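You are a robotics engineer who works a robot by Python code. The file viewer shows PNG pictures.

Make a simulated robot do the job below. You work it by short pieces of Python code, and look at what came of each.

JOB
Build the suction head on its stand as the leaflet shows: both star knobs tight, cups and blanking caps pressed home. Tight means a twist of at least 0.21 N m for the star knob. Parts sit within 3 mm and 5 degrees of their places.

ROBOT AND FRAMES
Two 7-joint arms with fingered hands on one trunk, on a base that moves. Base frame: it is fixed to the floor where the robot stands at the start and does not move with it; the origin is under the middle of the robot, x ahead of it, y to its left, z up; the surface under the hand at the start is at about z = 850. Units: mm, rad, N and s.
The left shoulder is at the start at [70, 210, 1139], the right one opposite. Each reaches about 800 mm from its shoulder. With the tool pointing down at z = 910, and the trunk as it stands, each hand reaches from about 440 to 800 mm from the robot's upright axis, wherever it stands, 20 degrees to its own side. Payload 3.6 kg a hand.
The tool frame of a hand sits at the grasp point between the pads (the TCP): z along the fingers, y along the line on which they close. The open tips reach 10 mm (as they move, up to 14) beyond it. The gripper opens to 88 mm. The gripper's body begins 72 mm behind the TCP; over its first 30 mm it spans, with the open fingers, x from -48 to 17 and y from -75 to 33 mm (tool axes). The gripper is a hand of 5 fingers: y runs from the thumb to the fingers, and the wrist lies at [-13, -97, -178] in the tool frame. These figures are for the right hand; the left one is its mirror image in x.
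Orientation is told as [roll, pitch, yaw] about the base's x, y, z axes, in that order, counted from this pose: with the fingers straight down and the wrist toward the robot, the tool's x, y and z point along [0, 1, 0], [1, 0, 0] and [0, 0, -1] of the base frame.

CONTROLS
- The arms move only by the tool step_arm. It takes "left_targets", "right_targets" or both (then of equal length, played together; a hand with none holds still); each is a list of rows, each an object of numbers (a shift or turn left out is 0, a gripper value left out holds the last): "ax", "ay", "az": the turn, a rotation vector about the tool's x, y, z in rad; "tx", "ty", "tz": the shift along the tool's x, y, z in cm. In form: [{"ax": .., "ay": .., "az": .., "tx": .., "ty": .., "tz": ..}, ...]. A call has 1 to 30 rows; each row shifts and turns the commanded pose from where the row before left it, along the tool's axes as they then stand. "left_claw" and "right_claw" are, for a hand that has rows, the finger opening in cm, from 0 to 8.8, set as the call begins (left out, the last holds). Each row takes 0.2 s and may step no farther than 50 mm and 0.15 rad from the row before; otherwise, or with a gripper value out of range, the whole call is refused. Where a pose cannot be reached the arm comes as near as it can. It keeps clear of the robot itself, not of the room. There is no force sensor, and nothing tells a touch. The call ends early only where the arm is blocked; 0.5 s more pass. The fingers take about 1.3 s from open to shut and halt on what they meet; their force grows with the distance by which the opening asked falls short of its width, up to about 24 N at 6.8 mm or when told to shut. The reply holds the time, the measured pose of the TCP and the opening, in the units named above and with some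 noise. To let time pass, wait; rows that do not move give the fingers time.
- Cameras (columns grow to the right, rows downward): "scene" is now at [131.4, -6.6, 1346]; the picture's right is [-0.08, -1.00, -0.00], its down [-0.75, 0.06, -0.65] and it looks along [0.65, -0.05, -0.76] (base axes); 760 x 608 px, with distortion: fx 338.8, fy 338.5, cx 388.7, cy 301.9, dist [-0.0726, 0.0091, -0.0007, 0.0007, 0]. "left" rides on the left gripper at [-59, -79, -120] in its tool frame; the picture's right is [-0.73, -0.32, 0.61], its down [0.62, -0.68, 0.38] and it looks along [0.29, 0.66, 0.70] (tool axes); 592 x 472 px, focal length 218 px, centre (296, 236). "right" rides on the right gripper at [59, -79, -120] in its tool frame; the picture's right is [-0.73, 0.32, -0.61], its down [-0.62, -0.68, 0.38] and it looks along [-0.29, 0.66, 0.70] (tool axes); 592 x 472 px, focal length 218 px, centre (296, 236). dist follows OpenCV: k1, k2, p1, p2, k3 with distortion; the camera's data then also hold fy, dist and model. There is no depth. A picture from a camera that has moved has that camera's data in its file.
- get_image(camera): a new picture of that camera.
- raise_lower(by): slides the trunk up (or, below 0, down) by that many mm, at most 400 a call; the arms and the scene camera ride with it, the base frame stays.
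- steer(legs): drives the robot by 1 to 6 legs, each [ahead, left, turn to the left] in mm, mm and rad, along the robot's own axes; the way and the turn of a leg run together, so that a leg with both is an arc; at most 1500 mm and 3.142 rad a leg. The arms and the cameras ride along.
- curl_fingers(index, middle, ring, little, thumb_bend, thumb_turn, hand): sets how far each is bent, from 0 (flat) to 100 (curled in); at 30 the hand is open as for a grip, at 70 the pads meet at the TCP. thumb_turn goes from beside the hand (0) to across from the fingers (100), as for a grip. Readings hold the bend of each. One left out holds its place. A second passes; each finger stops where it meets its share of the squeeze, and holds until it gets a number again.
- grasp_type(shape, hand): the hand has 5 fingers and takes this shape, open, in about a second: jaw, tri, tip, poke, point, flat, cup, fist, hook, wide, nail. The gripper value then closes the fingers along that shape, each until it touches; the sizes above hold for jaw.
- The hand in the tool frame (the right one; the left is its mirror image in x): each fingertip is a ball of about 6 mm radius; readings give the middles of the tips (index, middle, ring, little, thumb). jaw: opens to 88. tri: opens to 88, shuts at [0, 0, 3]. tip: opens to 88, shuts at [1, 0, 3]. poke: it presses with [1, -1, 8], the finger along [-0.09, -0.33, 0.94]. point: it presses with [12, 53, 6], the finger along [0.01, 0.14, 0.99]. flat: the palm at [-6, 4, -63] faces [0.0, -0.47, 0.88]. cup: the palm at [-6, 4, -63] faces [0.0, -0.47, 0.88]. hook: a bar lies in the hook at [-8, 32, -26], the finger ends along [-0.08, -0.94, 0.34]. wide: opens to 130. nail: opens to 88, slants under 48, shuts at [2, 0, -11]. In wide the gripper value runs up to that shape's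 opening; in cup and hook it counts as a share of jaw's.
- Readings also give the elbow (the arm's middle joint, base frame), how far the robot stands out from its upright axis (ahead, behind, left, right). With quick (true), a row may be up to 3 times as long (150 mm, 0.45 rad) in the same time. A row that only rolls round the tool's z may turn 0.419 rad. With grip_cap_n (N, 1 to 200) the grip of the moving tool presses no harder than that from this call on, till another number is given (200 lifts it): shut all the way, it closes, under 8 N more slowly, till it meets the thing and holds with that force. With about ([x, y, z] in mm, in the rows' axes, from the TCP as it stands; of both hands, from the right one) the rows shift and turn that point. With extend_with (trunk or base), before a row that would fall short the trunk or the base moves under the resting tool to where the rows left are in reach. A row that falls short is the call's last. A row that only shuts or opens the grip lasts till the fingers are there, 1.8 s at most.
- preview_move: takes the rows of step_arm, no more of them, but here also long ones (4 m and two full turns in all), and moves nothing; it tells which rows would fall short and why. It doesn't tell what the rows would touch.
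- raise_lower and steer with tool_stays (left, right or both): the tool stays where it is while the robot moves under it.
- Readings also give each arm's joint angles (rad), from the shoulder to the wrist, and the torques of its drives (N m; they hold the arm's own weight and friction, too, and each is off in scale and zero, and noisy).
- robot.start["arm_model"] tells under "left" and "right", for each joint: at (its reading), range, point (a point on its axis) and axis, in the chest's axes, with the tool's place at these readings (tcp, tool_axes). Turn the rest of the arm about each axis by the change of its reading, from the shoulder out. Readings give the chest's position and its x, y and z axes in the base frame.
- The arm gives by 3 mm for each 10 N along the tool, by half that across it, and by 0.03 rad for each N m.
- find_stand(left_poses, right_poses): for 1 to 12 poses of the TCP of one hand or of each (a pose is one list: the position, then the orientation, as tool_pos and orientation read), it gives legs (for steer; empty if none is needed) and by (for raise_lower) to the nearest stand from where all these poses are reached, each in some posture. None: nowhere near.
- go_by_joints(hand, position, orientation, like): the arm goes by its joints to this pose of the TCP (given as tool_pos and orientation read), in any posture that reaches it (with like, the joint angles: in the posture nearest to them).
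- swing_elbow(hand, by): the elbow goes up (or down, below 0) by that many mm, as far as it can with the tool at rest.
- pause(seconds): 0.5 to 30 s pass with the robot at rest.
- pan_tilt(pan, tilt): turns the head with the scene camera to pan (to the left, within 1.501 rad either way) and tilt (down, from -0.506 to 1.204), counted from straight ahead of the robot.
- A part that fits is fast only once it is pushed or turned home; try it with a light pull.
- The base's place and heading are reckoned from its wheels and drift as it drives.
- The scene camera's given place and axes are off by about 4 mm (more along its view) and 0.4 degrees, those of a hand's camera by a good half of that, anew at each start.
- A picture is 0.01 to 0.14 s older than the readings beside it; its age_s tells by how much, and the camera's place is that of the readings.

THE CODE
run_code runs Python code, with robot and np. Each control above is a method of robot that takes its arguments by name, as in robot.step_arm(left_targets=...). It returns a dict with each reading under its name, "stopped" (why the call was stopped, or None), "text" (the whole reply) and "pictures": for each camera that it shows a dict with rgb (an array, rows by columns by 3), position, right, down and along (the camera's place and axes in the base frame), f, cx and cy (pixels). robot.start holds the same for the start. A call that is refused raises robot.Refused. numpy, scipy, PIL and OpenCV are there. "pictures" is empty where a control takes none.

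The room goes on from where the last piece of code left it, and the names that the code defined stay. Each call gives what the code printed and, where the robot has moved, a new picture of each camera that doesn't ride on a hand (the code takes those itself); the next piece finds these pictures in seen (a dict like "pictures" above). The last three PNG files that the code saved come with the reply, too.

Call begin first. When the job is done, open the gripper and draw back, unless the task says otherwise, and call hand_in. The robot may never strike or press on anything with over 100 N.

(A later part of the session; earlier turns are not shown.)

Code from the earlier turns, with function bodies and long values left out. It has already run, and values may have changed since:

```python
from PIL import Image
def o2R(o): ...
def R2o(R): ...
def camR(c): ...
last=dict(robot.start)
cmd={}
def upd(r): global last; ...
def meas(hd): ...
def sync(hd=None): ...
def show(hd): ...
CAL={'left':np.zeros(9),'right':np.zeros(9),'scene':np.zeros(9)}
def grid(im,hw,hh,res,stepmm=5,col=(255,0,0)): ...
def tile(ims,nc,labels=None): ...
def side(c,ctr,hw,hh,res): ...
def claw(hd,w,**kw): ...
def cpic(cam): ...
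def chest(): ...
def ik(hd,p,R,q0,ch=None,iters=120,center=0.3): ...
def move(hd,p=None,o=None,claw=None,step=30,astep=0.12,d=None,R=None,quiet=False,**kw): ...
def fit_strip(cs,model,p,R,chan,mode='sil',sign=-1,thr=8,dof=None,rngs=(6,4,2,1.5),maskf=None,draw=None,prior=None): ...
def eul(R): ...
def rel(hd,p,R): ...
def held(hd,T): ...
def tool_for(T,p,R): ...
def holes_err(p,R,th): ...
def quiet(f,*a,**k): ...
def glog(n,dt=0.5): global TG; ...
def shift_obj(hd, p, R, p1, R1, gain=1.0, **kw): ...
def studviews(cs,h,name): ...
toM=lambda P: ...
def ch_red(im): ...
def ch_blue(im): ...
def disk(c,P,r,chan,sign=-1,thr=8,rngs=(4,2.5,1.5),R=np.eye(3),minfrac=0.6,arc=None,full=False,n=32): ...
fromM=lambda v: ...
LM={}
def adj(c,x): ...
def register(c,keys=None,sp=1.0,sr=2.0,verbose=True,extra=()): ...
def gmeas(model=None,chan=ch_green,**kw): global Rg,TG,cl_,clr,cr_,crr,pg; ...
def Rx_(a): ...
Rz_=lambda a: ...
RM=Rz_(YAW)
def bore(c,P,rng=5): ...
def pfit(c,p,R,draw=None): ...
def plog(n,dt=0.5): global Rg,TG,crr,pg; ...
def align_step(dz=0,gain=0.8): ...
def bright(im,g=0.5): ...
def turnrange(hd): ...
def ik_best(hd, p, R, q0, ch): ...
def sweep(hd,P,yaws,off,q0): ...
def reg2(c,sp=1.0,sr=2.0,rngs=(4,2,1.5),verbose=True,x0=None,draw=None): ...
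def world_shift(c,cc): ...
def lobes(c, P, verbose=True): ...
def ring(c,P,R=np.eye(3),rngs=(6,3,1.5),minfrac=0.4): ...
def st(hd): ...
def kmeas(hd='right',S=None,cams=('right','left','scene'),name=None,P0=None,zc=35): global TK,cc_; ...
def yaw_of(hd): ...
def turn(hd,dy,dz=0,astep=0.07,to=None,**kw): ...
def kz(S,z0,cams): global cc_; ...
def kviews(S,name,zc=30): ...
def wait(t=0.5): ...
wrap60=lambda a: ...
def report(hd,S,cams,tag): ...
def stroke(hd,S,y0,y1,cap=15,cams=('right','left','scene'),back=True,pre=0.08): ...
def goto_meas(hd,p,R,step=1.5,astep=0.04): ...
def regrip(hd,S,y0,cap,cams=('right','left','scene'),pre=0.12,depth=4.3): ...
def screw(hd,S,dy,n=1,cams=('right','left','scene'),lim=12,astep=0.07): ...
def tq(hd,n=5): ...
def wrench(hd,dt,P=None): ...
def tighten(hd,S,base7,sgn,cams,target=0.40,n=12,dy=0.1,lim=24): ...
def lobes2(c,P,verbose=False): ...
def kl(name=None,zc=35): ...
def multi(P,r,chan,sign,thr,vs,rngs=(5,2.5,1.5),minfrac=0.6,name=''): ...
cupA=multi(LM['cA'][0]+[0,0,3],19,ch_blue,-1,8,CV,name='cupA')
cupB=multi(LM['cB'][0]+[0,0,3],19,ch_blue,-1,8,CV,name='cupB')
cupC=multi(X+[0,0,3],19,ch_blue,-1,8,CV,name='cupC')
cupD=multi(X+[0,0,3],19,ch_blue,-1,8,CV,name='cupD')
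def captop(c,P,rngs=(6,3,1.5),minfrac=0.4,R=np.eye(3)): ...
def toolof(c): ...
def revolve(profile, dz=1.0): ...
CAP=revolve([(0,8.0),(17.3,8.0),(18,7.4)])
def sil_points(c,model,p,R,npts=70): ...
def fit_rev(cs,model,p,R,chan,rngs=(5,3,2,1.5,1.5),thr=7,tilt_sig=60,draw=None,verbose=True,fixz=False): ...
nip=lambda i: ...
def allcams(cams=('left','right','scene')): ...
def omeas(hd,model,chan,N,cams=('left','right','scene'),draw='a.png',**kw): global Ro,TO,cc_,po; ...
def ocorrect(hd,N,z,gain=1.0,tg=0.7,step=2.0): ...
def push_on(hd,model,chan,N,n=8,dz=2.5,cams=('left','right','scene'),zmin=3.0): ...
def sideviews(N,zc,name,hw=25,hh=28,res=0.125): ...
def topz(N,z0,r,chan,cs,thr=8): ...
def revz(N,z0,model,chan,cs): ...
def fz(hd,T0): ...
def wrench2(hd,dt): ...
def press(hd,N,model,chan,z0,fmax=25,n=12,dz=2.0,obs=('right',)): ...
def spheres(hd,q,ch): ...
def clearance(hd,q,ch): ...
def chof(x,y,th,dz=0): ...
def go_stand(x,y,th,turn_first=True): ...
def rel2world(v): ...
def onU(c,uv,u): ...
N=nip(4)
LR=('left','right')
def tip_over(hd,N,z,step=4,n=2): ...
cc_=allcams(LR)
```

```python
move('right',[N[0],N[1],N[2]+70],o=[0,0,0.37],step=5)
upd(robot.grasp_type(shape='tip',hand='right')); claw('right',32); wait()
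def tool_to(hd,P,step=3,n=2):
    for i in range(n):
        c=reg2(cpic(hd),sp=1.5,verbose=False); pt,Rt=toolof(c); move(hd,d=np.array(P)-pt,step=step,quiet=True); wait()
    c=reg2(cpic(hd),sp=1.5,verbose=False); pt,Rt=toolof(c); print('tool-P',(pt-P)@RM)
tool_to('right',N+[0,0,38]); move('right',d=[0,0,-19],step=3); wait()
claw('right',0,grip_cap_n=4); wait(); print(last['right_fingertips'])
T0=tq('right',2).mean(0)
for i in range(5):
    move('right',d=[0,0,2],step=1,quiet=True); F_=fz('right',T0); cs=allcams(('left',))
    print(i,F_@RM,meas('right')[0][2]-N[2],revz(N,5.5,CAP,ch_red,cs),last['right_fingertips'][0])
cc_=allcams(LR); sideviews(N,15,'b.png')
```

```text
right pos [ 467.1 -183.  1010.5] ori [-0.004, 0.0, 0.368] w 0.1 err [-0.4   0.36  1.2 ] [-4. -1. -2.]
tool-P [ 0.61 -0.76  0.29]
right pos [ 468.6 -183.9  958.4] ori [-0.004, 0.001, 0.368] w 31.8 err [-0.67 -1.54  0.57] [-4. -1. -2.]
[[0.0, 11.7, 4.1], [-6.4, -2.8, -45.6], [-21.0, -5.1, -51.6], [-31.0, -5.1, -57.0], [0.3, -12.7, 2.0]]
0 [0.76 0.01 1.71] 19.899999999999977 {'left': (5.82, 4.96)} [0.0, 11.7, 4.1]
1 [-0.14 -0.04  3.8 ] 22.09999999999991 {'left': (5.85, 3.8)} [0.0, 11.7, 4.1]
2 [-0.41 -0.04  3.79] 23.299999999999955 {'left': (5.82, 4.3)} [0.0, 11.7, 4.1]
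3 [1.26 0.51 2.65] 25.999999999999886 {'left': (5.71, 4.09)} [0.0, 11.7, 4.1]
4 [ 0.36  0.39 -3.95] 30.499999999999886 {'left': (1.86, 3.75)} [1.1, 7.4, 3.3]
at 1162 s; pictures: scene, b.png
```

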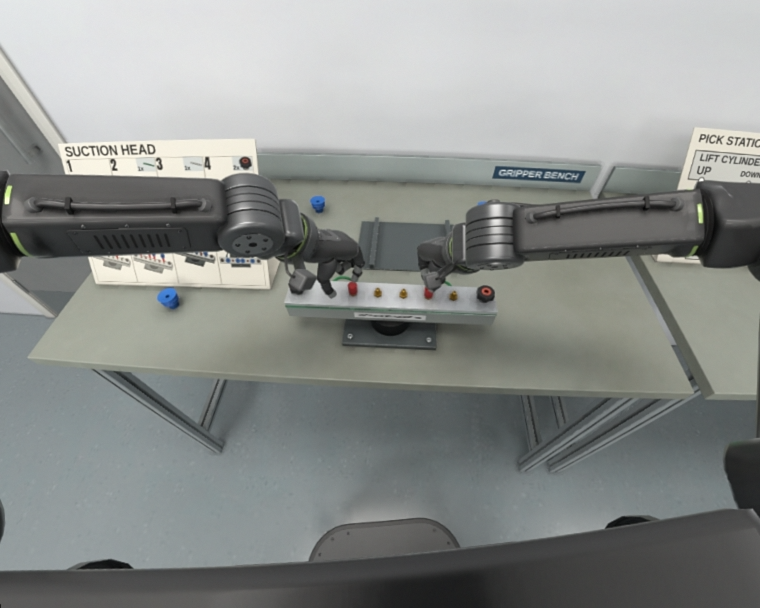

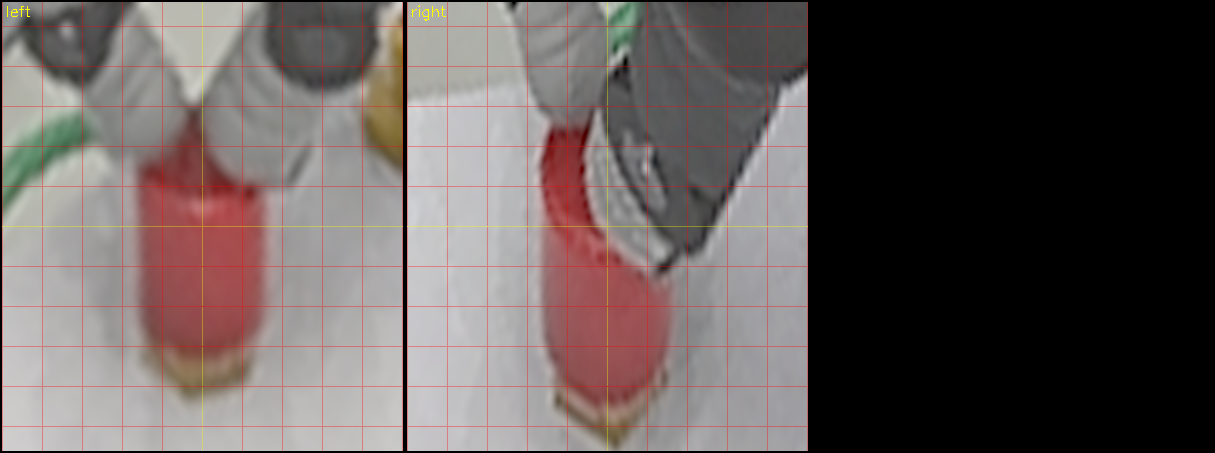

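```python
move('right',d=[0,0,15],step=3,quiet=True); claw('right',32); sync('right')
move('left',[440,60,1060],step=12)
move('right',[N[0],N[1],1020],step=8)
move('right',[375,-200,1020],step=12); turn('right',0.6-R2o(cmd['right'][1])[2])
move('right',[370,-200,900],step=8); wait()
v1=reg2(cpic('right'),sp=1.5)
move('right',[360,-300,900],step=8); turn('right',0.3); wait()
v2=reg2(cpic('right'),sp=1.5)
ims=[grid(bright(side(c,nip(i)+[0,0,14],18,22,0.1)[0],0.6),18,22,0.1) for c in (v1,v2) for i in (1,4)]
Image.fromarray(tile(ims,4)).save('b.png'); Image.fromarray(tile([v1['rgb'],v2['rgb']],2)).save('a.png')
for i in (1,4):
    Ni=nip(i); p_,R_=fit_rev([v1,v2],CAP,Ni+[0,0,5.5],np.eye(3),ch_red); print(i,(p_-Ni)@RM,R_[:,2]@RM*1000)
```

```text
left pos [ 441.4   60.9 1059.7] ori [0.0, -0.001, -0.898] w 30.7 err [ 1.4  0.9 -0.3] [2. 1. 2.]
right pos [ 467.  -183.  1020.9] ori [-0.006, 0.001, 0.368] w 30.9 err [-0.5   0.36  0.9 ] [-2. -1.  0.]
right pos [ 374.3 -199.4 1021.7] ori [-0.003, -0.001, 0.366] w 30.9 err [-0.7  0.6  1.7] [ 2. -2. -2.]
right pos [ 374.5 -199.7 1021.9] ori [0.001, 0.003, 0.598] w 30.9 err [-0.5  0.3  1.9] [ 3.  4. -2.]
right pos [ 369.9 -199.7  902.5] ori [0.002, 0.002, 0.607] w 30.9 err [-0.1  0.3  2.5] [4. 4. 7.]
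 reg right edges 113 0.14 ['sFL', 'n2', 'n3'] [0.9 0.2 0.9] [ 0.07  1.2   0.49  0.76 -0.86 -2.18]
right pos [ 359.6 -301.   901.5] ori [0.002, 0.0, 0.607] w 30.9 err [-0.4 -1.   1.5] [6. 3. 7.]
right pos [ 359.1 -301.5  901.3] ori [0.001, 0.002, 0.903] w 30.9 err [-0.9 -1.5  1.3] [2. 5. 3.]
 reg right edges 62 0.31 ['sFR', 'n0', 'n2', 'n3', 'n5'] [0.3 1.3 0.3 0.2 1.2] [-3.09 -3.17  4.88 -0.18 -0.17  7.24]
  rev n [('right', 64), ('right', 56)] inl 0.56
1 [5.76 4.83 4.2 ] [-10.23 -18.86 999.77]
  rev n [('right', 15), ('right', 56)] inl 0.56
4 [7.81 3.34 3.33] [-79.32 -29.55 996.41]
at 1181 s; pictures: scene, b.png, a.png
```

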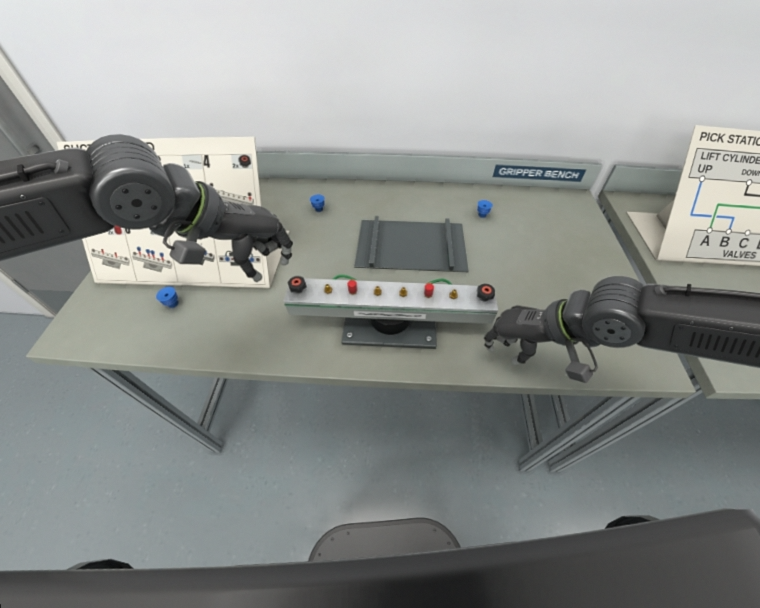

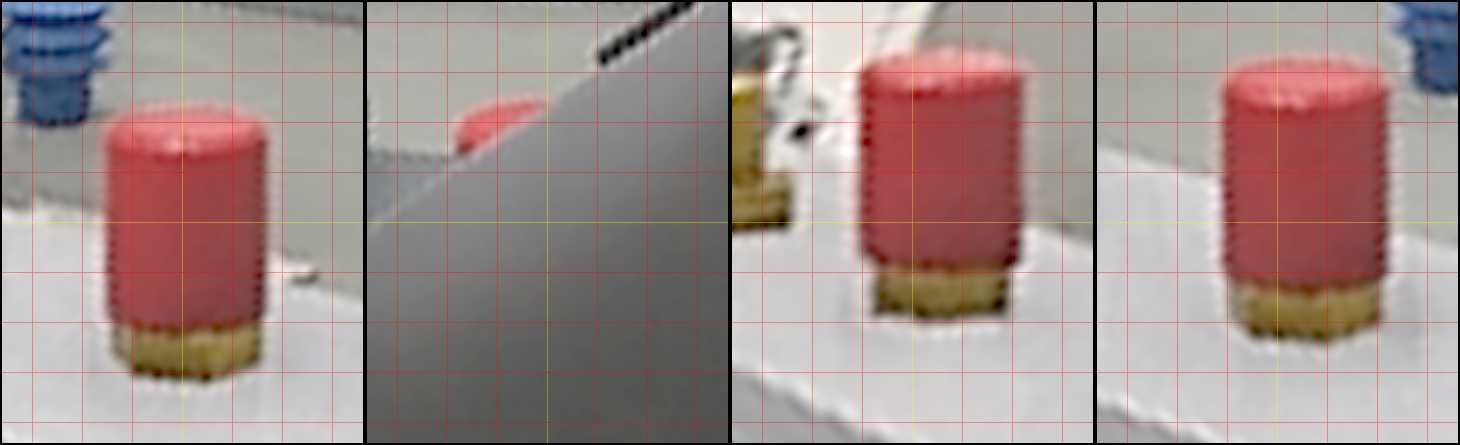

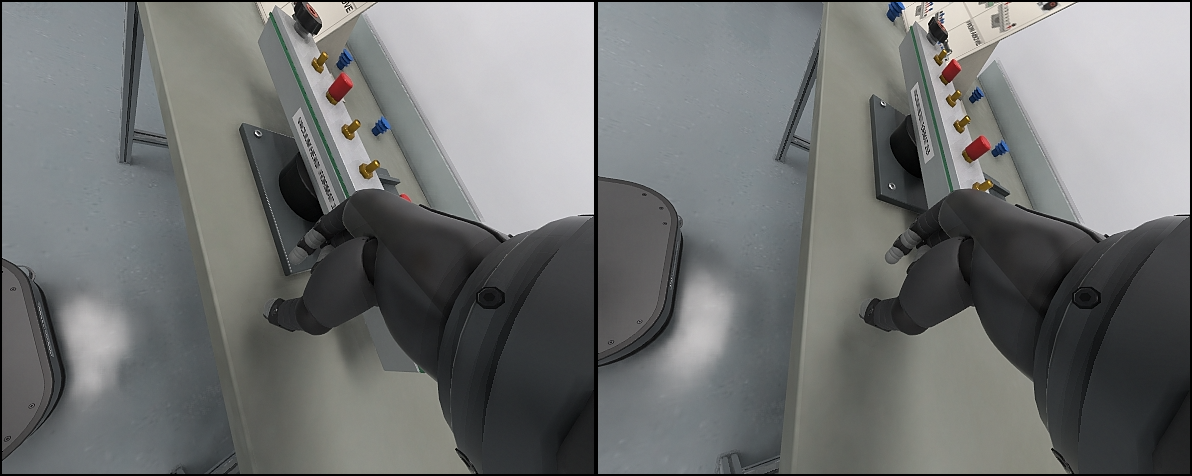

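```python
move('right',[360,-300,1030],step=12); turn('right',-0.3)
print(cupA,cupB,cupC,cupD,toM(cupC),LM, [k for k in last.keys()])
```

```text
right pos [ 359.4 -300.7 1030.5] ori [0.001, 0.005, 0.9] w 30.9 err [-0.6 -0.7  0.5] [-0.  6. -0.]
right pos [ 359.8 -300.1 1031. ] ori [0.002, -0.001, 0.604] w 30.9 err [-0.2 -0.1  1. ] [6. 2. 4.]
[855.9   45.27 886.64] [ 799.35 -387.39  886.83] [554.87 344.07 886.62] [865.03 264.15 886.25] [ 18.4  466.67 -41.78] {'sFL': [array([440.98, -36.06, 866.76]), 4.6, <function ch_gray at 0x7f1b69227060>, -1, 20], 'sFR': [array([ 421.46, -184.67,  866.72]), 4.6, <function ch_gray at 0x7f1b69227060>, -1, 20], 'sBL': [array([530.28, -47.61, 866.57]), 4.6, <function ch_gray at 0x7f1b69227060>, -1, 20], 'sBR': [array([ 510.77, -196.32,  866.79]), 4.6, <function ch_gray at 0x7f1b69227060>, -1, 20], 'cA': [array([856.26,  45.33, 882.8 ]), 4, <function ch_blue at 0x7f1b692cc4a0>, 1, 10], 'cB': [array([ 799.63, -387.76,  882.85]), 4, <function ch_blue at 0x7f1b692cc4a0>, 1, 10], 'kRs': [array([ 454.05, -282.71,  961.6 ]), 8.05, <function ch_red at 0x7f1b692cc540>, -1, 15], 'kLs': [array([497.74,  50.23, 961.4 ]), 8.05, <function ch_red at 0x7f1b692cc540>, -1, 15]} ['stopped', 'text', 'time_s', 'left_tool_pos', 'left_orientation', 'left_width', 'left_shape', 'left_bend', 'left_fingertips', 'left_joint angles', 'left_joint torques', 'left_elbow', 'right_tool_pos', 'right_orientation', 'right_width', 'right_shape', 'right_bend', 'right_fingertips', 'right_joint angles', 'right_joint torques', 'right_elbow', 'trunk travel left (down, up)', 'robot x, y, heading', 'stands out', 'chest position', 'chest axes', 'head pan, tilt', 'pictures', 'arm_model', "left joints allow a turn about the tool's z of", "right joints allow a turn about the tool's z of",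 'right hand out of reach, approached as far as the arm can']
at 1185 s; pictures: scene
```

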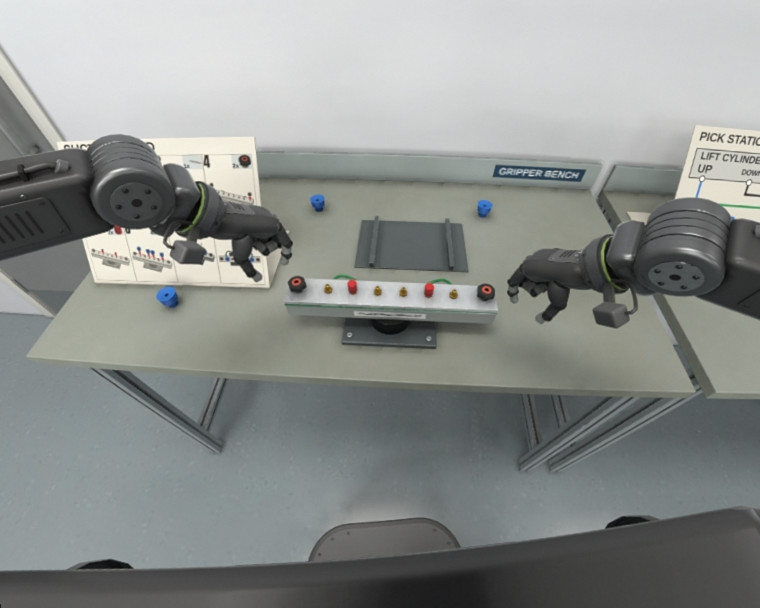

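```python
q0=np.array(last['left_joint angles']); print(q0,chest()[0])
for yaw in (-0.9,-0.6,-0.3,0,0.3):
    for z in (875,950):
        q,e_,mg,el=ik('left',np.array([cupC[0],cupC[1],z]),o2R([0,0,yaw]),q0,chest()); print(yaw,z,q.round(2),round(e_,1),round(mg,2),el.round(),clearance('left',q,chest()))
```

```text
[ 1.94  0.99 -1.93  2.06  1.61 -0.8   0.19] [ -39.5  -71.9 1212.5]
-0.9 875 [ 1.17  0.88 -1.39  0.74  2.15 -1.05 -1.32] 0.0 0.37 [ 232.  356. 1133.] (19, 'fing')
-0.9 950 [ 1.39  0.99 -1.56  0.91  2.18 -1.08 -1.18] 0.0 0.33 [ 221.  377. 1178.] (55, 'fing')
-0.6 875 [ 1.14  1.01 -1.4   1.01  1.98 -0.79 -0.86] 0.0 0.62 [ 203.  381. 1138.] (12, 'fing')
-0.6 950 [ 1.37  1.09 -1.55  1.14  1.97 -0.86 -0.73] 0.0 0.55 [ 194.  397. 1180.] (49, 'fing')
-0.3 875 [ 1.19  1.07 -1.52  1.2   1.67 -0.61 -0.27] 0.0 0.81 [ 190.  394. 1150.] (9, 'fing')
-0.3 950 [ 1.39  1.15 -1.59  1.32  1.66 -0.74 -0.18] 0.0 0.68 [ 180.  406. 1185.] (46, 'fing')
0 875 [ 1.21  1.09 -1.56  1.33  1.22 -0.61  0.42] 0.0 0.8 [ 186.  397. 1153.] (9, 'fing')
0 950 [ 1.41  1.16 -1.62  1.44  1.29 -0.76  0.41] 0.0 0.66 [ 176.  408. 1188.] (45, 'fing')
0.3 875 [ 1.25  1.07 -1.62  1.4   0.91 -0.76  0.97] 0.0 0.66 [ 193.  393. 1157.] (12, 'fing')
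0.3 950 [ 1.48  1.14 -1.71  1.5   1.04 -0.88  0.91] 0.0 0.53 [ 184.  404. 1194.] (48, 'fing')
at 1185 s; pictures: none, as the robot has not moved
```

```python
move('left',[440,200,1070],step=15); turn('left',0.3); move('left',[490,350,1050],step=12); move('left',[490,380,930],step=8); wait()
w1=cpic('left')
move('left',[490,400,895],step=6); wait(); w2=cpic('left')
move('left',[500,380,950],step=8); move('left',[cupC[0],cupC[1],950],step=8); wait(); w3=cpic('left')
ims=[grid(bright(side(c,cupC+[0,0,-18],28,28,0.125)[0],0.6),28,28,0.125) for c in (w1,w2,w3)]
Image.fromarray(tile(ims,3)).save('b.png'); Image.fromarray(tile([w2['rgb'],w3['rgb']],2)).save('a.png')
```

```text
left pos [ 439.8  202.7 1069.7] ori [0.0, -0.004, -0.9] w 30.7 err [-0.2  2.7 -0.3] [-1. -1. -0.]
left pos [ 440.8  200.6 1069.5] ori [-0.001, -0.001, -0.604] w 30.7 err [ 0.8  0.6 -0.5] [ 0.  2. -4.]
left pos [ 491.2  352.4 1050.1] ori [-0.001, -0.003, -0.604] w 30.7 err [1.2 2.4 0.1] [-1.  1. -4.]
left pos [490.  381.3 930.2] ori [-0.003, -0.001, -0.598] w 30.7 err [0.  1.3 0.2] [-1.  3.  2.]
left pos [489.3 403.1 895.2] ori [-0.003, -0.001, -0.598] w 30.7 err [-0.7  3.1  0.2] [-1.  3.  2.]
left pos [500.8 381.3 950.2] ori [-0.002, -0.002, -0.596] w 30.7 err [0.8 1.3 0.2] [-1.  2.  4.]
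left pos [553.6 344.3 949.6] ori [-0.004, -0.002, -0.596] w 30.7 err [-1.27  0.23 -0.4 ] [-3.  3.  4.]
at 1204 s; pictures: scene, b.png, a.png
```

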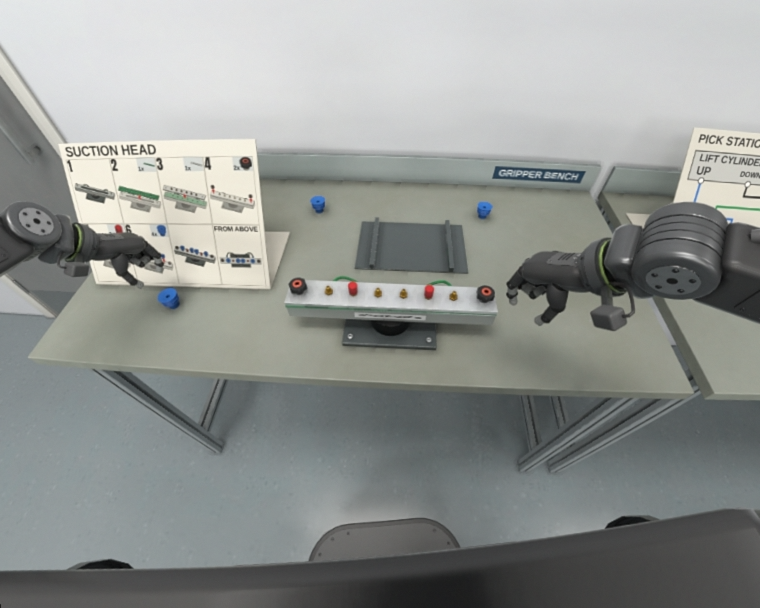

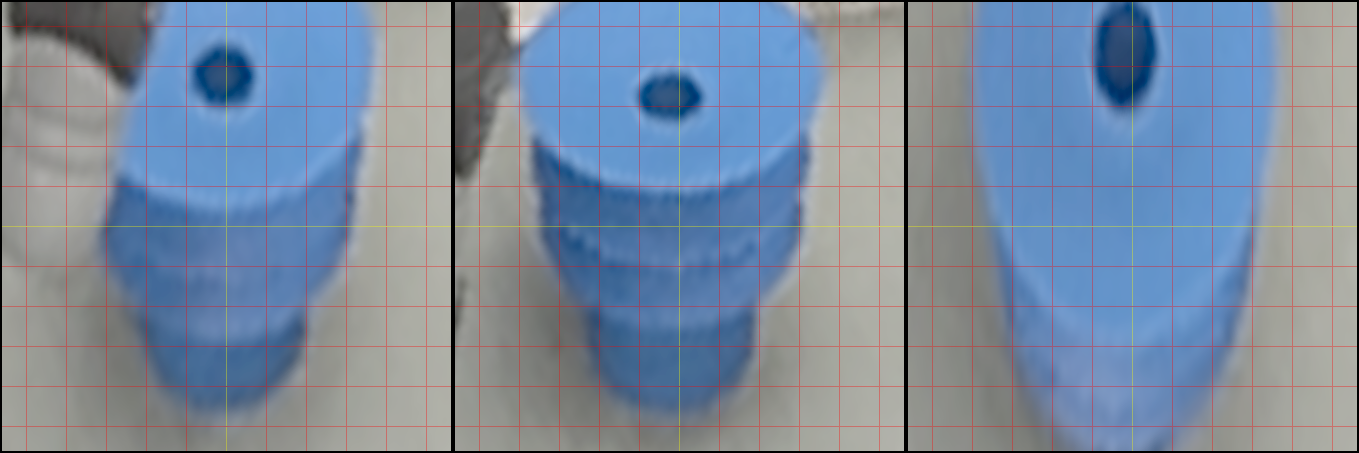

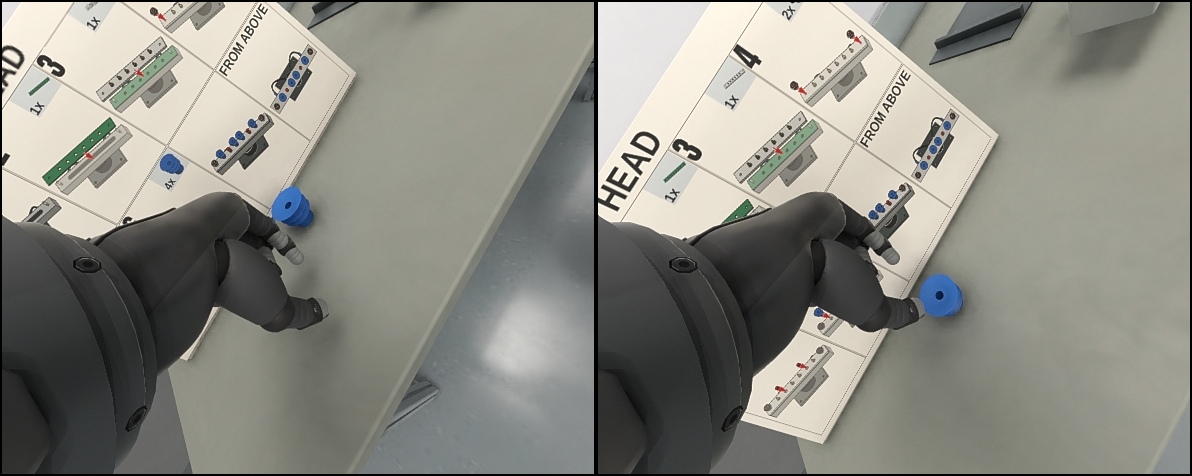

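```python
CUP=revolve([(0,10.2),(12,10.2),(12.5,12),(17,16.6),(20.5,12.5),(25,17),(29,13),(34.5,19.1),(35.5,19.1)])
p_,R_=fit_rev([w1,w2,w3],CUP,[cupC[0],cupC[1],851.1],np.eye(3),ch_blue,draw='a.png',tilt_sig=2); print(p_,R_[:,2])
for c in (w1,w2,w3):
    print(disk(c,cupC,19.15,ch_blue,-1,8,rngs=(4,2,1.5),full=True,minfrac=0.3), disk(c,cupC-[0,0,3.8],4,ch_blue,1,10,full=True))
upd(robot.grasp_type(shape='tri',hand='left')); claw('left',58); wait(); print(last['left_fingertips'])
```

```text
rev n [('left', 53), ('left', 70), ('left', 70)] inl 0.39
[556.82 344.46 854.06] [-0.  0.  1.]
(array([296.13, 233.18]), array([559.55, 343.47, 886.62]), np.float64(19.431031747262015), np.float64(0.625)) (array([298.13, 234.59]), array([559.6 , 343.56, 882.82]), np.float64(3.732949119934288), np.float64(1.0))
(array([283.29, 200.93]), array([557.71, 344.26, 886.62]), np.float64(19.27575299240305), np.float64(0.96875)) (array([285.69, 202.87]), array([557.72, 344.33, 882.82]), np.float64(3.837308708787866), np.float64(1.0))
(array([339.1 , 292.01]), array([559.11, 345.11, 886.62]), np.float64(19.513982335186284), np.float64(0.75)) (array([341.01, 292.85]), array([559.08, 345.11, 882.82]), np.float64(3.8848054150131466), np.float64(1.0))
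[[-7.4, 35.0, 3.9], [7.3, 35.3, 3.0], [21.5, -6.0, -45.5], [30.5, -6.5, -52.6], [-0.5, -36.3, 2.9]]
at 1207 s; pictures: scene, a.png
```

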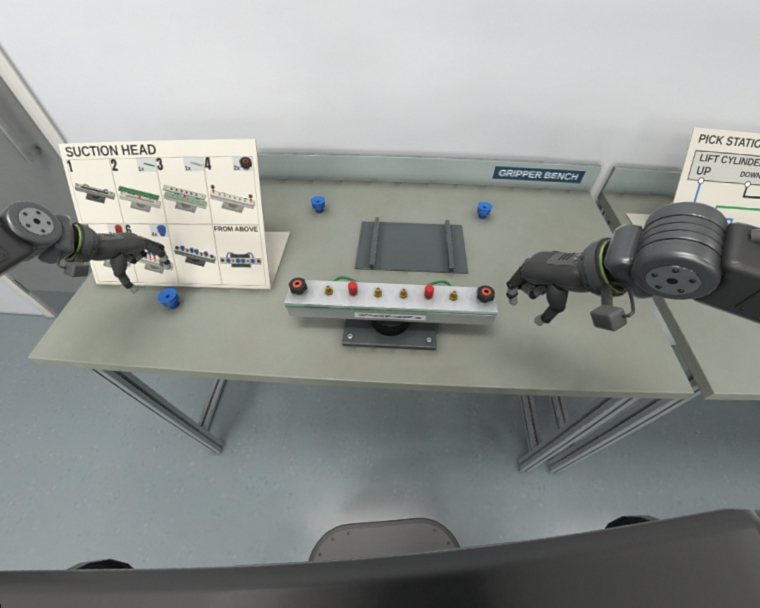

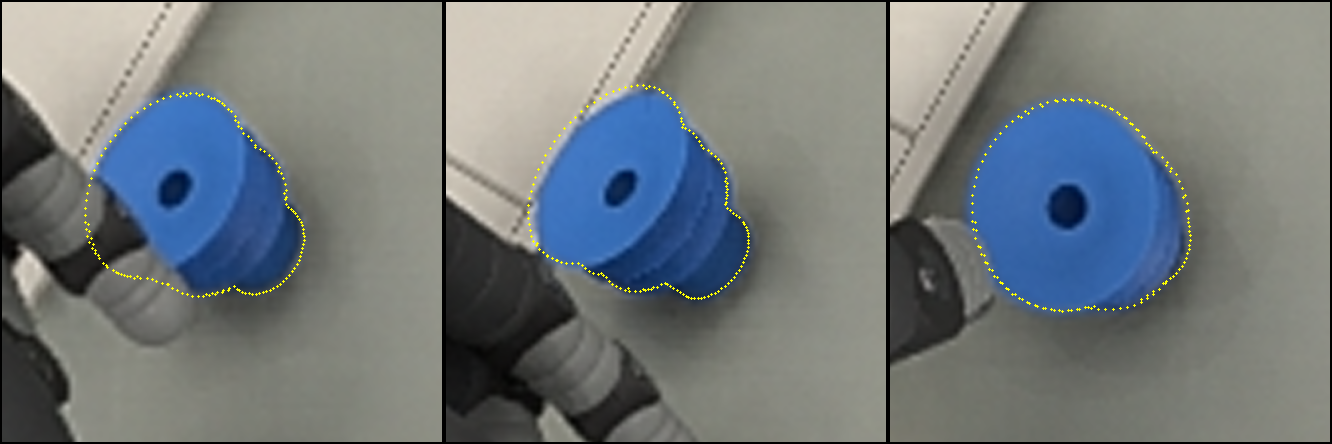

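```python
def cupfind(hd,P):
    c=cpic(hd); a=disk(c,P,19.3,ch_blue,-1,8,rngs=(7,4,2,1.5),full=True,minfrac=0.3)
    b=disk(c,(a[1] if a else P)-[0,0,3.8],3.85,ch_blue,1,10,full=True)
    pt,Rt=toolof(c)
    print(' lip',None if a is None else (a[1].round(1),round(a[2],2),a[3]),'hole',None if b is None else b[1].round(1))
    Q=a[1] if a else b[1]+[0,0,3.8]
    print(' in tool',Rt.T@(Q-pt)); return Q,pt,c
Q=np.array([558.5,344.5,886.6])
move('left',[Q[0],Q[1],905],step=4); wait()
Q,pt,c=cupfind('left',Q)
Image.fromarray(c['rgb']).resize((1184,944),Image.BICUBIC).save('a.png')
```

```text
left pos [558.9 345.9 904.1] ori [-0.001, -0.001, -0.595] w 59.2 err [ 0.4  1.4 -0.9] [0. 2. 5.]
 lip (array([558.5, 342.6, 886.6]), np.float64(19.44), np.float64(0.875)) hole [558.4 342.7 882.8]
 in tool [-1.94  1.53 17.73]
at 1210 s; pictures: scene, a.png
```

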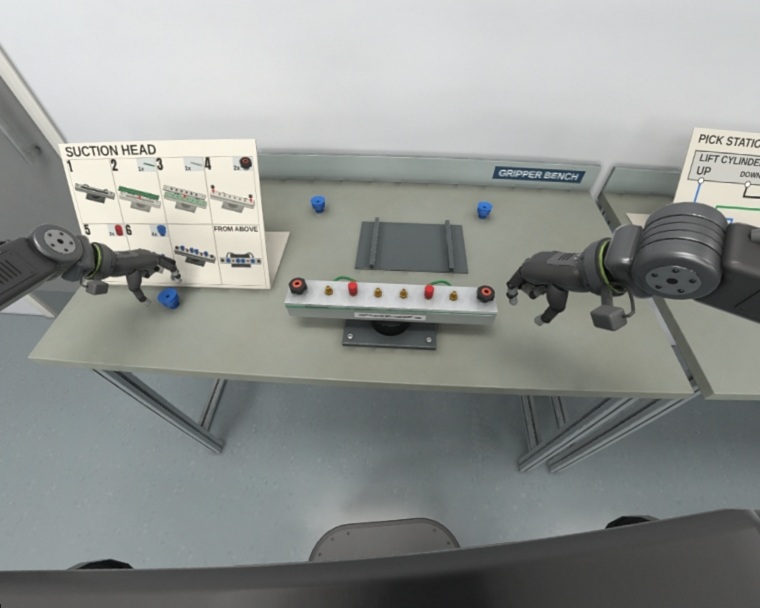

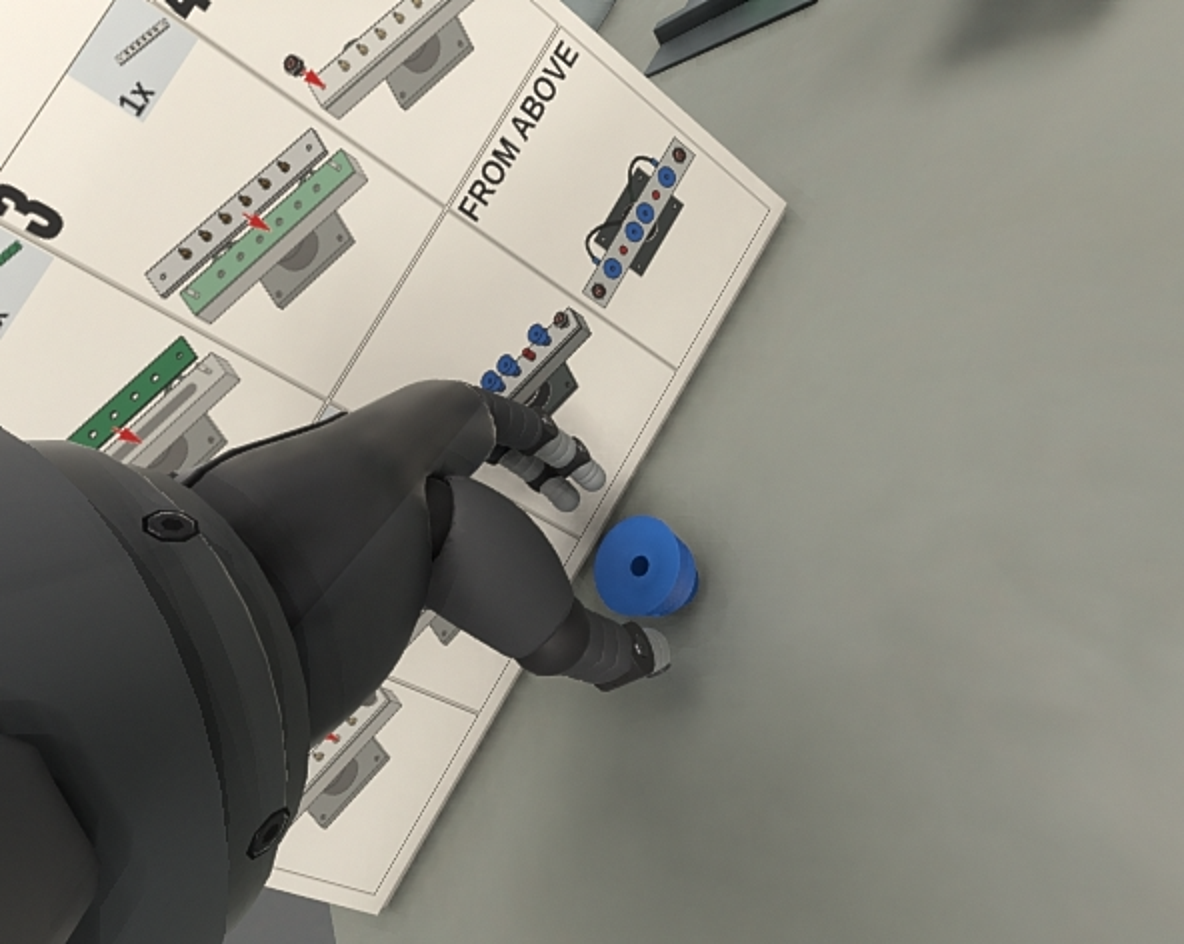

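```python
Rt=cmd['left'][1]
move('left',d=Rt@np.array([-1.6,1.6,0])+[0,0,-8],step=2,quiet=True); wait(); Q,pt,c=cupfind('left',Q)
d=Q-pt; move('left',d=[d[0]*0.5,d[1]*0.5,878-meas('left')[0][2]],step=2.5); wait(); Q,pt,c=cupfind('left',Q)
claw('left',0,grip_cap_n=5); wait(); show('left'); print(last['left_fingertips'])
Q,pt,c2=cupfind('left',Q)
Image.fromarray(np.hstack([c['rgb'][180:380,230:430],c2['rgb'][180:380,230:430]])).resize((1200,600),Image.BICUBIC).save('a.png')
```

```text
lip (array([558.4, 344.2, 886.6]), np.float64(19.37), np.float64(0.8125)) hole [558.3 344.3 882.8]
 in tool [-0.66  0.56  9.08]
left pos [559.9 344.4 879. ] ori [-0.003, -0.001, -0.596] w 59.2 err [ 0.93  2.57 -0.1 ] [-1.  3.  4.]
 lip (array([559. , 343.4, 886.6]), np.float64(19.39), np.float64(0.59375)) hole None
 in tool [-1.13  0.48 -8.25]
left pos [560.  344.5 878.8] ori [-0.001, -0.002, -0.598] w 27.9 err [ 1.03  2.67 -0.3 ] [-0.  1.  2.]
[[-6.5, 19.1, 3.4], [8.4, 18.5, 3.6], [20.6, -4.7, -52.1], [29.7, -5.7, -58.3], [0.0, -23.6, 3.0]]
 lip (array([558.3, 343.8, 886.6]), np.float64(19.3), np.float64(0.46875)) hole None
 in tool [-1.28 -0.31 -8.24]
at 1217 s; pictures: scene, a.png
```

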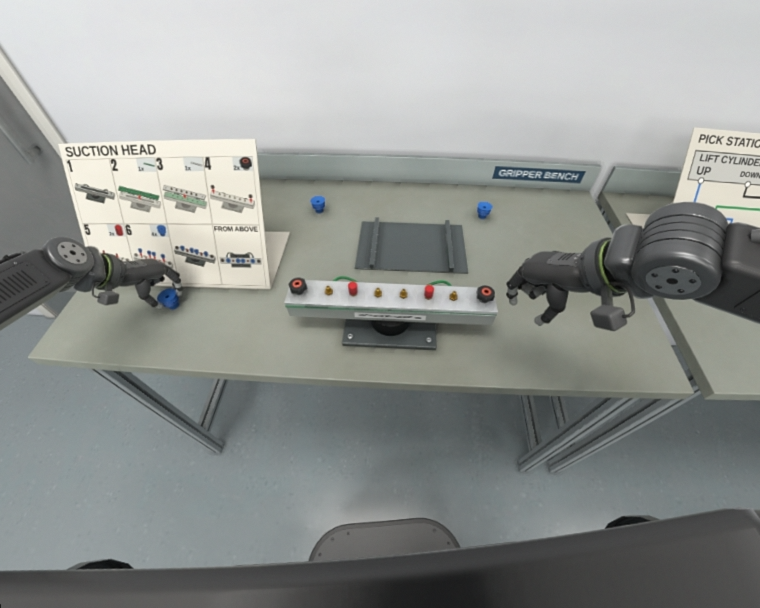

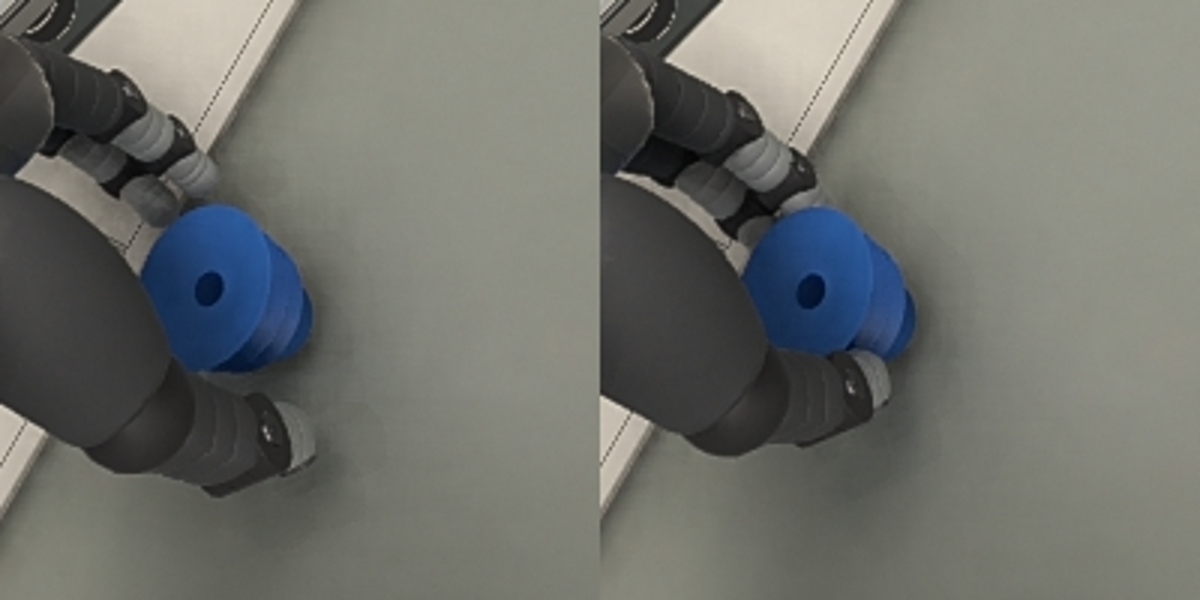

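```python
move('left',d=[0,0,25],step=3,quiet=True); wait(); print(last['left_fingertips'])
move('left',[500,330,1000],step=10); move('left',[470,200,1060],step=15)
N=nip(0); move('left',[N[0],N[1],1050],step=12); print(last['left_fingertips'])
move('right',[420,-170,1040],step=15); turn('right',0.9-R2o(cmd['right'][1])[2]); move('right',[440,-150,1010],step=10)
move('left',[N[0],N[1],N[2]+27+40],step=6); wait()
cc_=allcams(LR); Image.fromarray(tile([cc_['left']['rgb'],cc_['right']['rgb']],2)).save('a.png')
sideviews(N,50,'b.png',hw=35,hh=45,res=0.15)
```

```text
[[-6.5, 19.1, 3.4], [8.4, 18.5, 3.6], [21.1, -3.7, -53.8], [30.9, -4.7, -57.7], [0.0, -23.6, 3.0]]
left pos [498.3 331.4 999.8] ori [0.001, -0.002, -0.595] w 28.3 err [-1.7  1.4 -0.2] [1. 0. 5.]
left pos [ 470.1  201.  1061. ] ori [0.001, -0.003, -0.597] w 28.3 err [0.1 1.  1. ] [ 1. -1.  3.]
left pos [ 492.7   -2.9 1049. ] ori [-0.001, -0.003, -0.597] w 27.1 err [ 1.33  1.24 -1.  ] [-1.  1.  3.]
[[-6.5, 19.1, 3.4], [6.9, 18.2, 3.2], [21.1, -3.7, -53.8], [30.9, -4.7, -57.7], [0.6, -23.0, 2.7]]
right pos [ 418.5 -170.2 1039.9] ori [0.002, -0.001, 0.604] w 30.9 err [-1.5 -0.2 -0.1] [6. 2. 4.]
right pos [ 418.7 -170.4 1040.9] ori [-0.001, -0.001, 0.9] w 30.9 err [-1.3 -0.4  0.9] [ 3.  1. -0.]
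right pos [ 437.3 -150.7 1010.7] ori [-0.001, -0.001, 0.9] w 30.9 err [-2.7 -0.7  0.7] [ 3.  1. -0.]
left pos [ 492.6   -2.9 1005.8] ori [-0.001, -0.003, -0.597] w 26.9 err [ 1.23  1.24 -0.5 ] [-1.  1.  3.]
at 1239 s; pictures: scene, a.png, b.png
```

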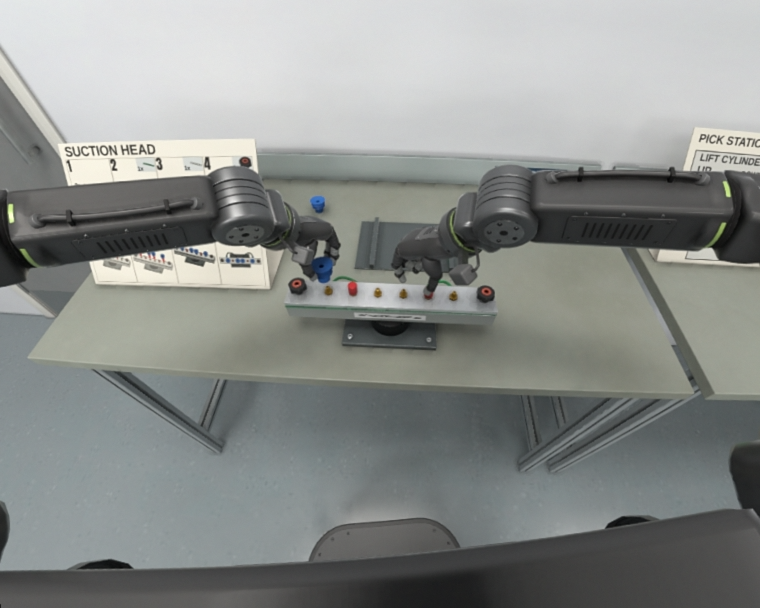

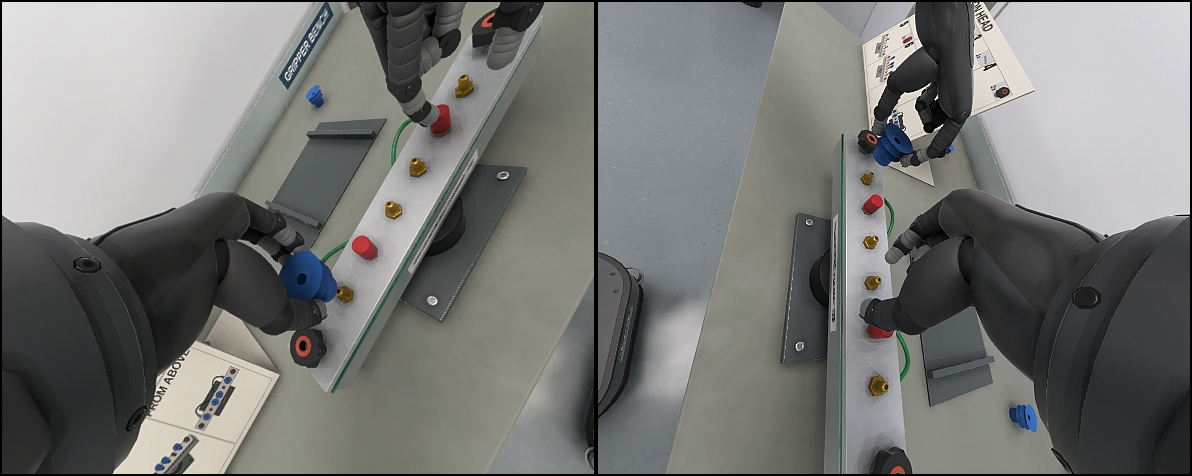

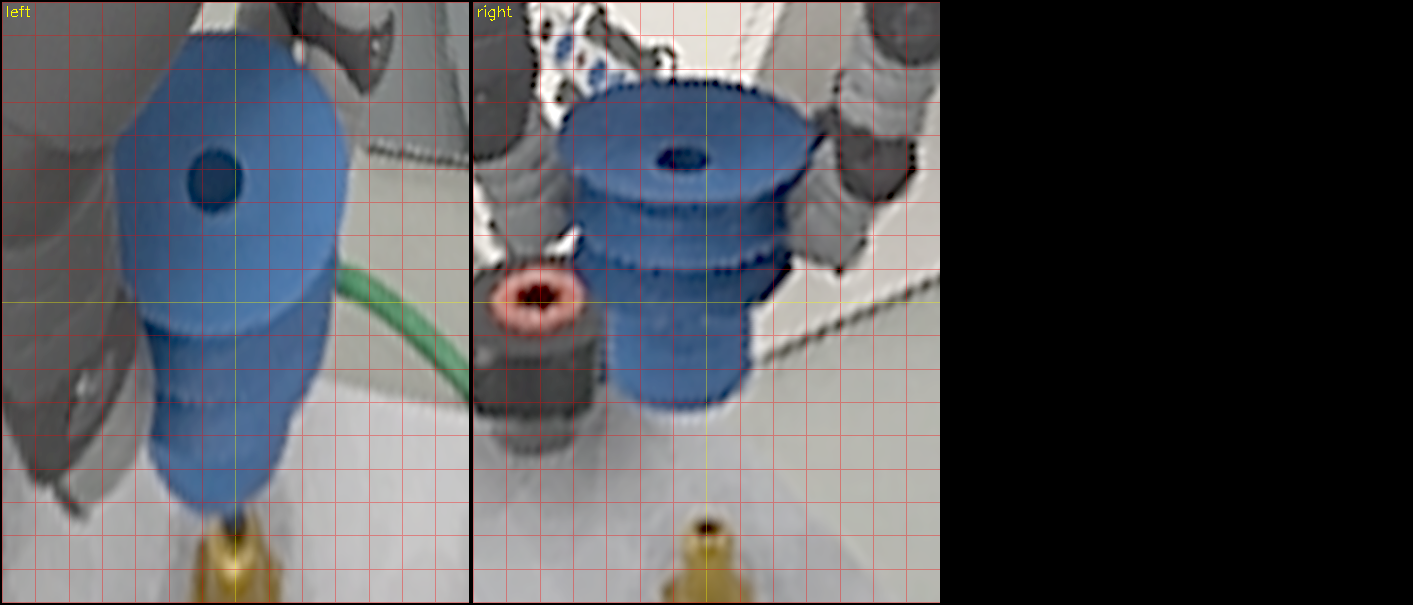

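```python
def mk(v):
    rs,hs,z1,r1,z2,r2,H,rl,rg=v
    return revolve([(0,rs),(hs,rs),(hs+0.3,rg),(z1,r1),((z1+z2)/2,rg),(z2,r2),((z2+H)/2-0.5,rg+0.5),(H-0.8,rl),(H,rl)])
v0=np.array([10.6,12,17.5,16.8,26,17.2,35.5,19.3,13.])
CUP=mk(v0)
TO=(np.array([-1.3,-0.3,27.3]),np.array([0,0,-1.]))
pt,Rt=toolof(cc_['left'])
po,Ro=fit_rev(list(cc_.values()),CUP,pt+Rt@TO[0],np.eye(3),ch_blue,draw='a.png'); print((po-N)@RM,Ro[:,2]@RM*1000,Rt.T@(po-pt))
c=cc_['right']; im,u=side(c,po+[0,0,18],26,26,0.06); im=bright(im,0.6).copy()
Image.fromarray(grid(im,26,26,0.06)).save('b.png'); print(np.degrees(np.arctan2(c['position'][2]-po[2]-18,np.linalg.norm((c['position']-po)[:2]))))
```

```text
rev n [('left', 45), ('right', 66)] inl 0.59
[-3.85  1.53 39.41] [ 42.42  29.72 998.66] [-2.4  -0.95 26.89]
30.91396990230917
at 1239 s; pictures: a.png, b.png
```

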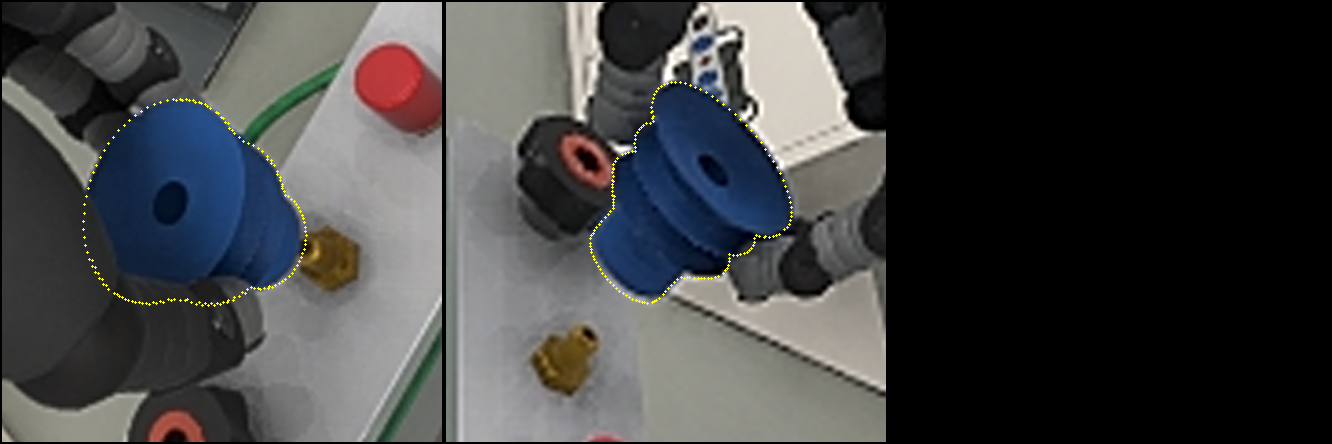

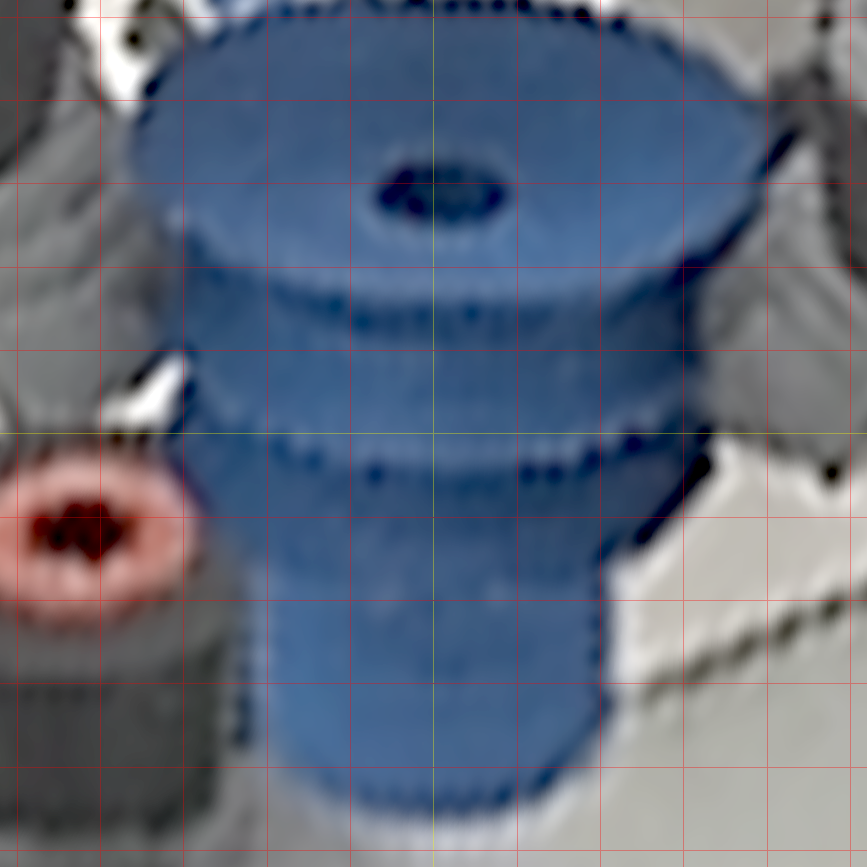

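```python
c=cpic('scene'); c0=reg2(c,sp=8,sr=12,rngs=(10,6,3,2,1.5))
CAL0=CAL['scene'].copy(); x=CAL['scene'].copy(); x[:3]+=camR(c).T@c0['dx'][:3]; x[3:6]+=c0['dx'][3:]; CAL['scene']=x
reg2(cpic('scene'),sp=1.5)
A3=('left','right','scene')
TO=(Rt.T@(po-pt),Rt.T@Ro[:,2])
ocorrect('left',N,28); wait(); e=omeas('left',CUP,ch_blue,N,cams=A3)
ocorrect('left',N,22,gain=0.8); wait(); e=omeas('left',CUP,ch_blue,N,cams=A3)
sideviews(N,28,'b.png',hw=26,hh=36)
```

```text
reg scene edges 163 0.37 ['sFL', 'sFR', 'kRs', 'kLs', 'n2', 'n3', 'n5'] [0.1 0.1 0.5 0.9 0.8 0.3 0.6] [ 11.11  -0.03   7.11 -22.19  -0.25  -2.19]
 reg scene edges 165 0.42 ['sFL', 'sFR', 'kRs', 'kLs', 'n2', 'n3', 'n5'] [0.1 0.  0.7 0.8 0.8 0.3 0.7] [ 0.28 -0.06  0.05 -0.35 -0.09 -1.21]
  part [ 0.82 -0.26 27.88] tilt [-19. -11.] in tool [-1.5  -0.16 27.11] tq [15.59, -0.95, 5.83, 0.67, -0.28, 0.32, 0.03]
  part [ 0.61 -0.24 21.99] tilt [-45. -31.] in tool [-0.89 -0.03 27.02] tq [16.0, -1.24, 5.84, 0.44, -0.28, 0.35, 0.03]
at 1243 s; pictures: scene, a.png, b.png
```

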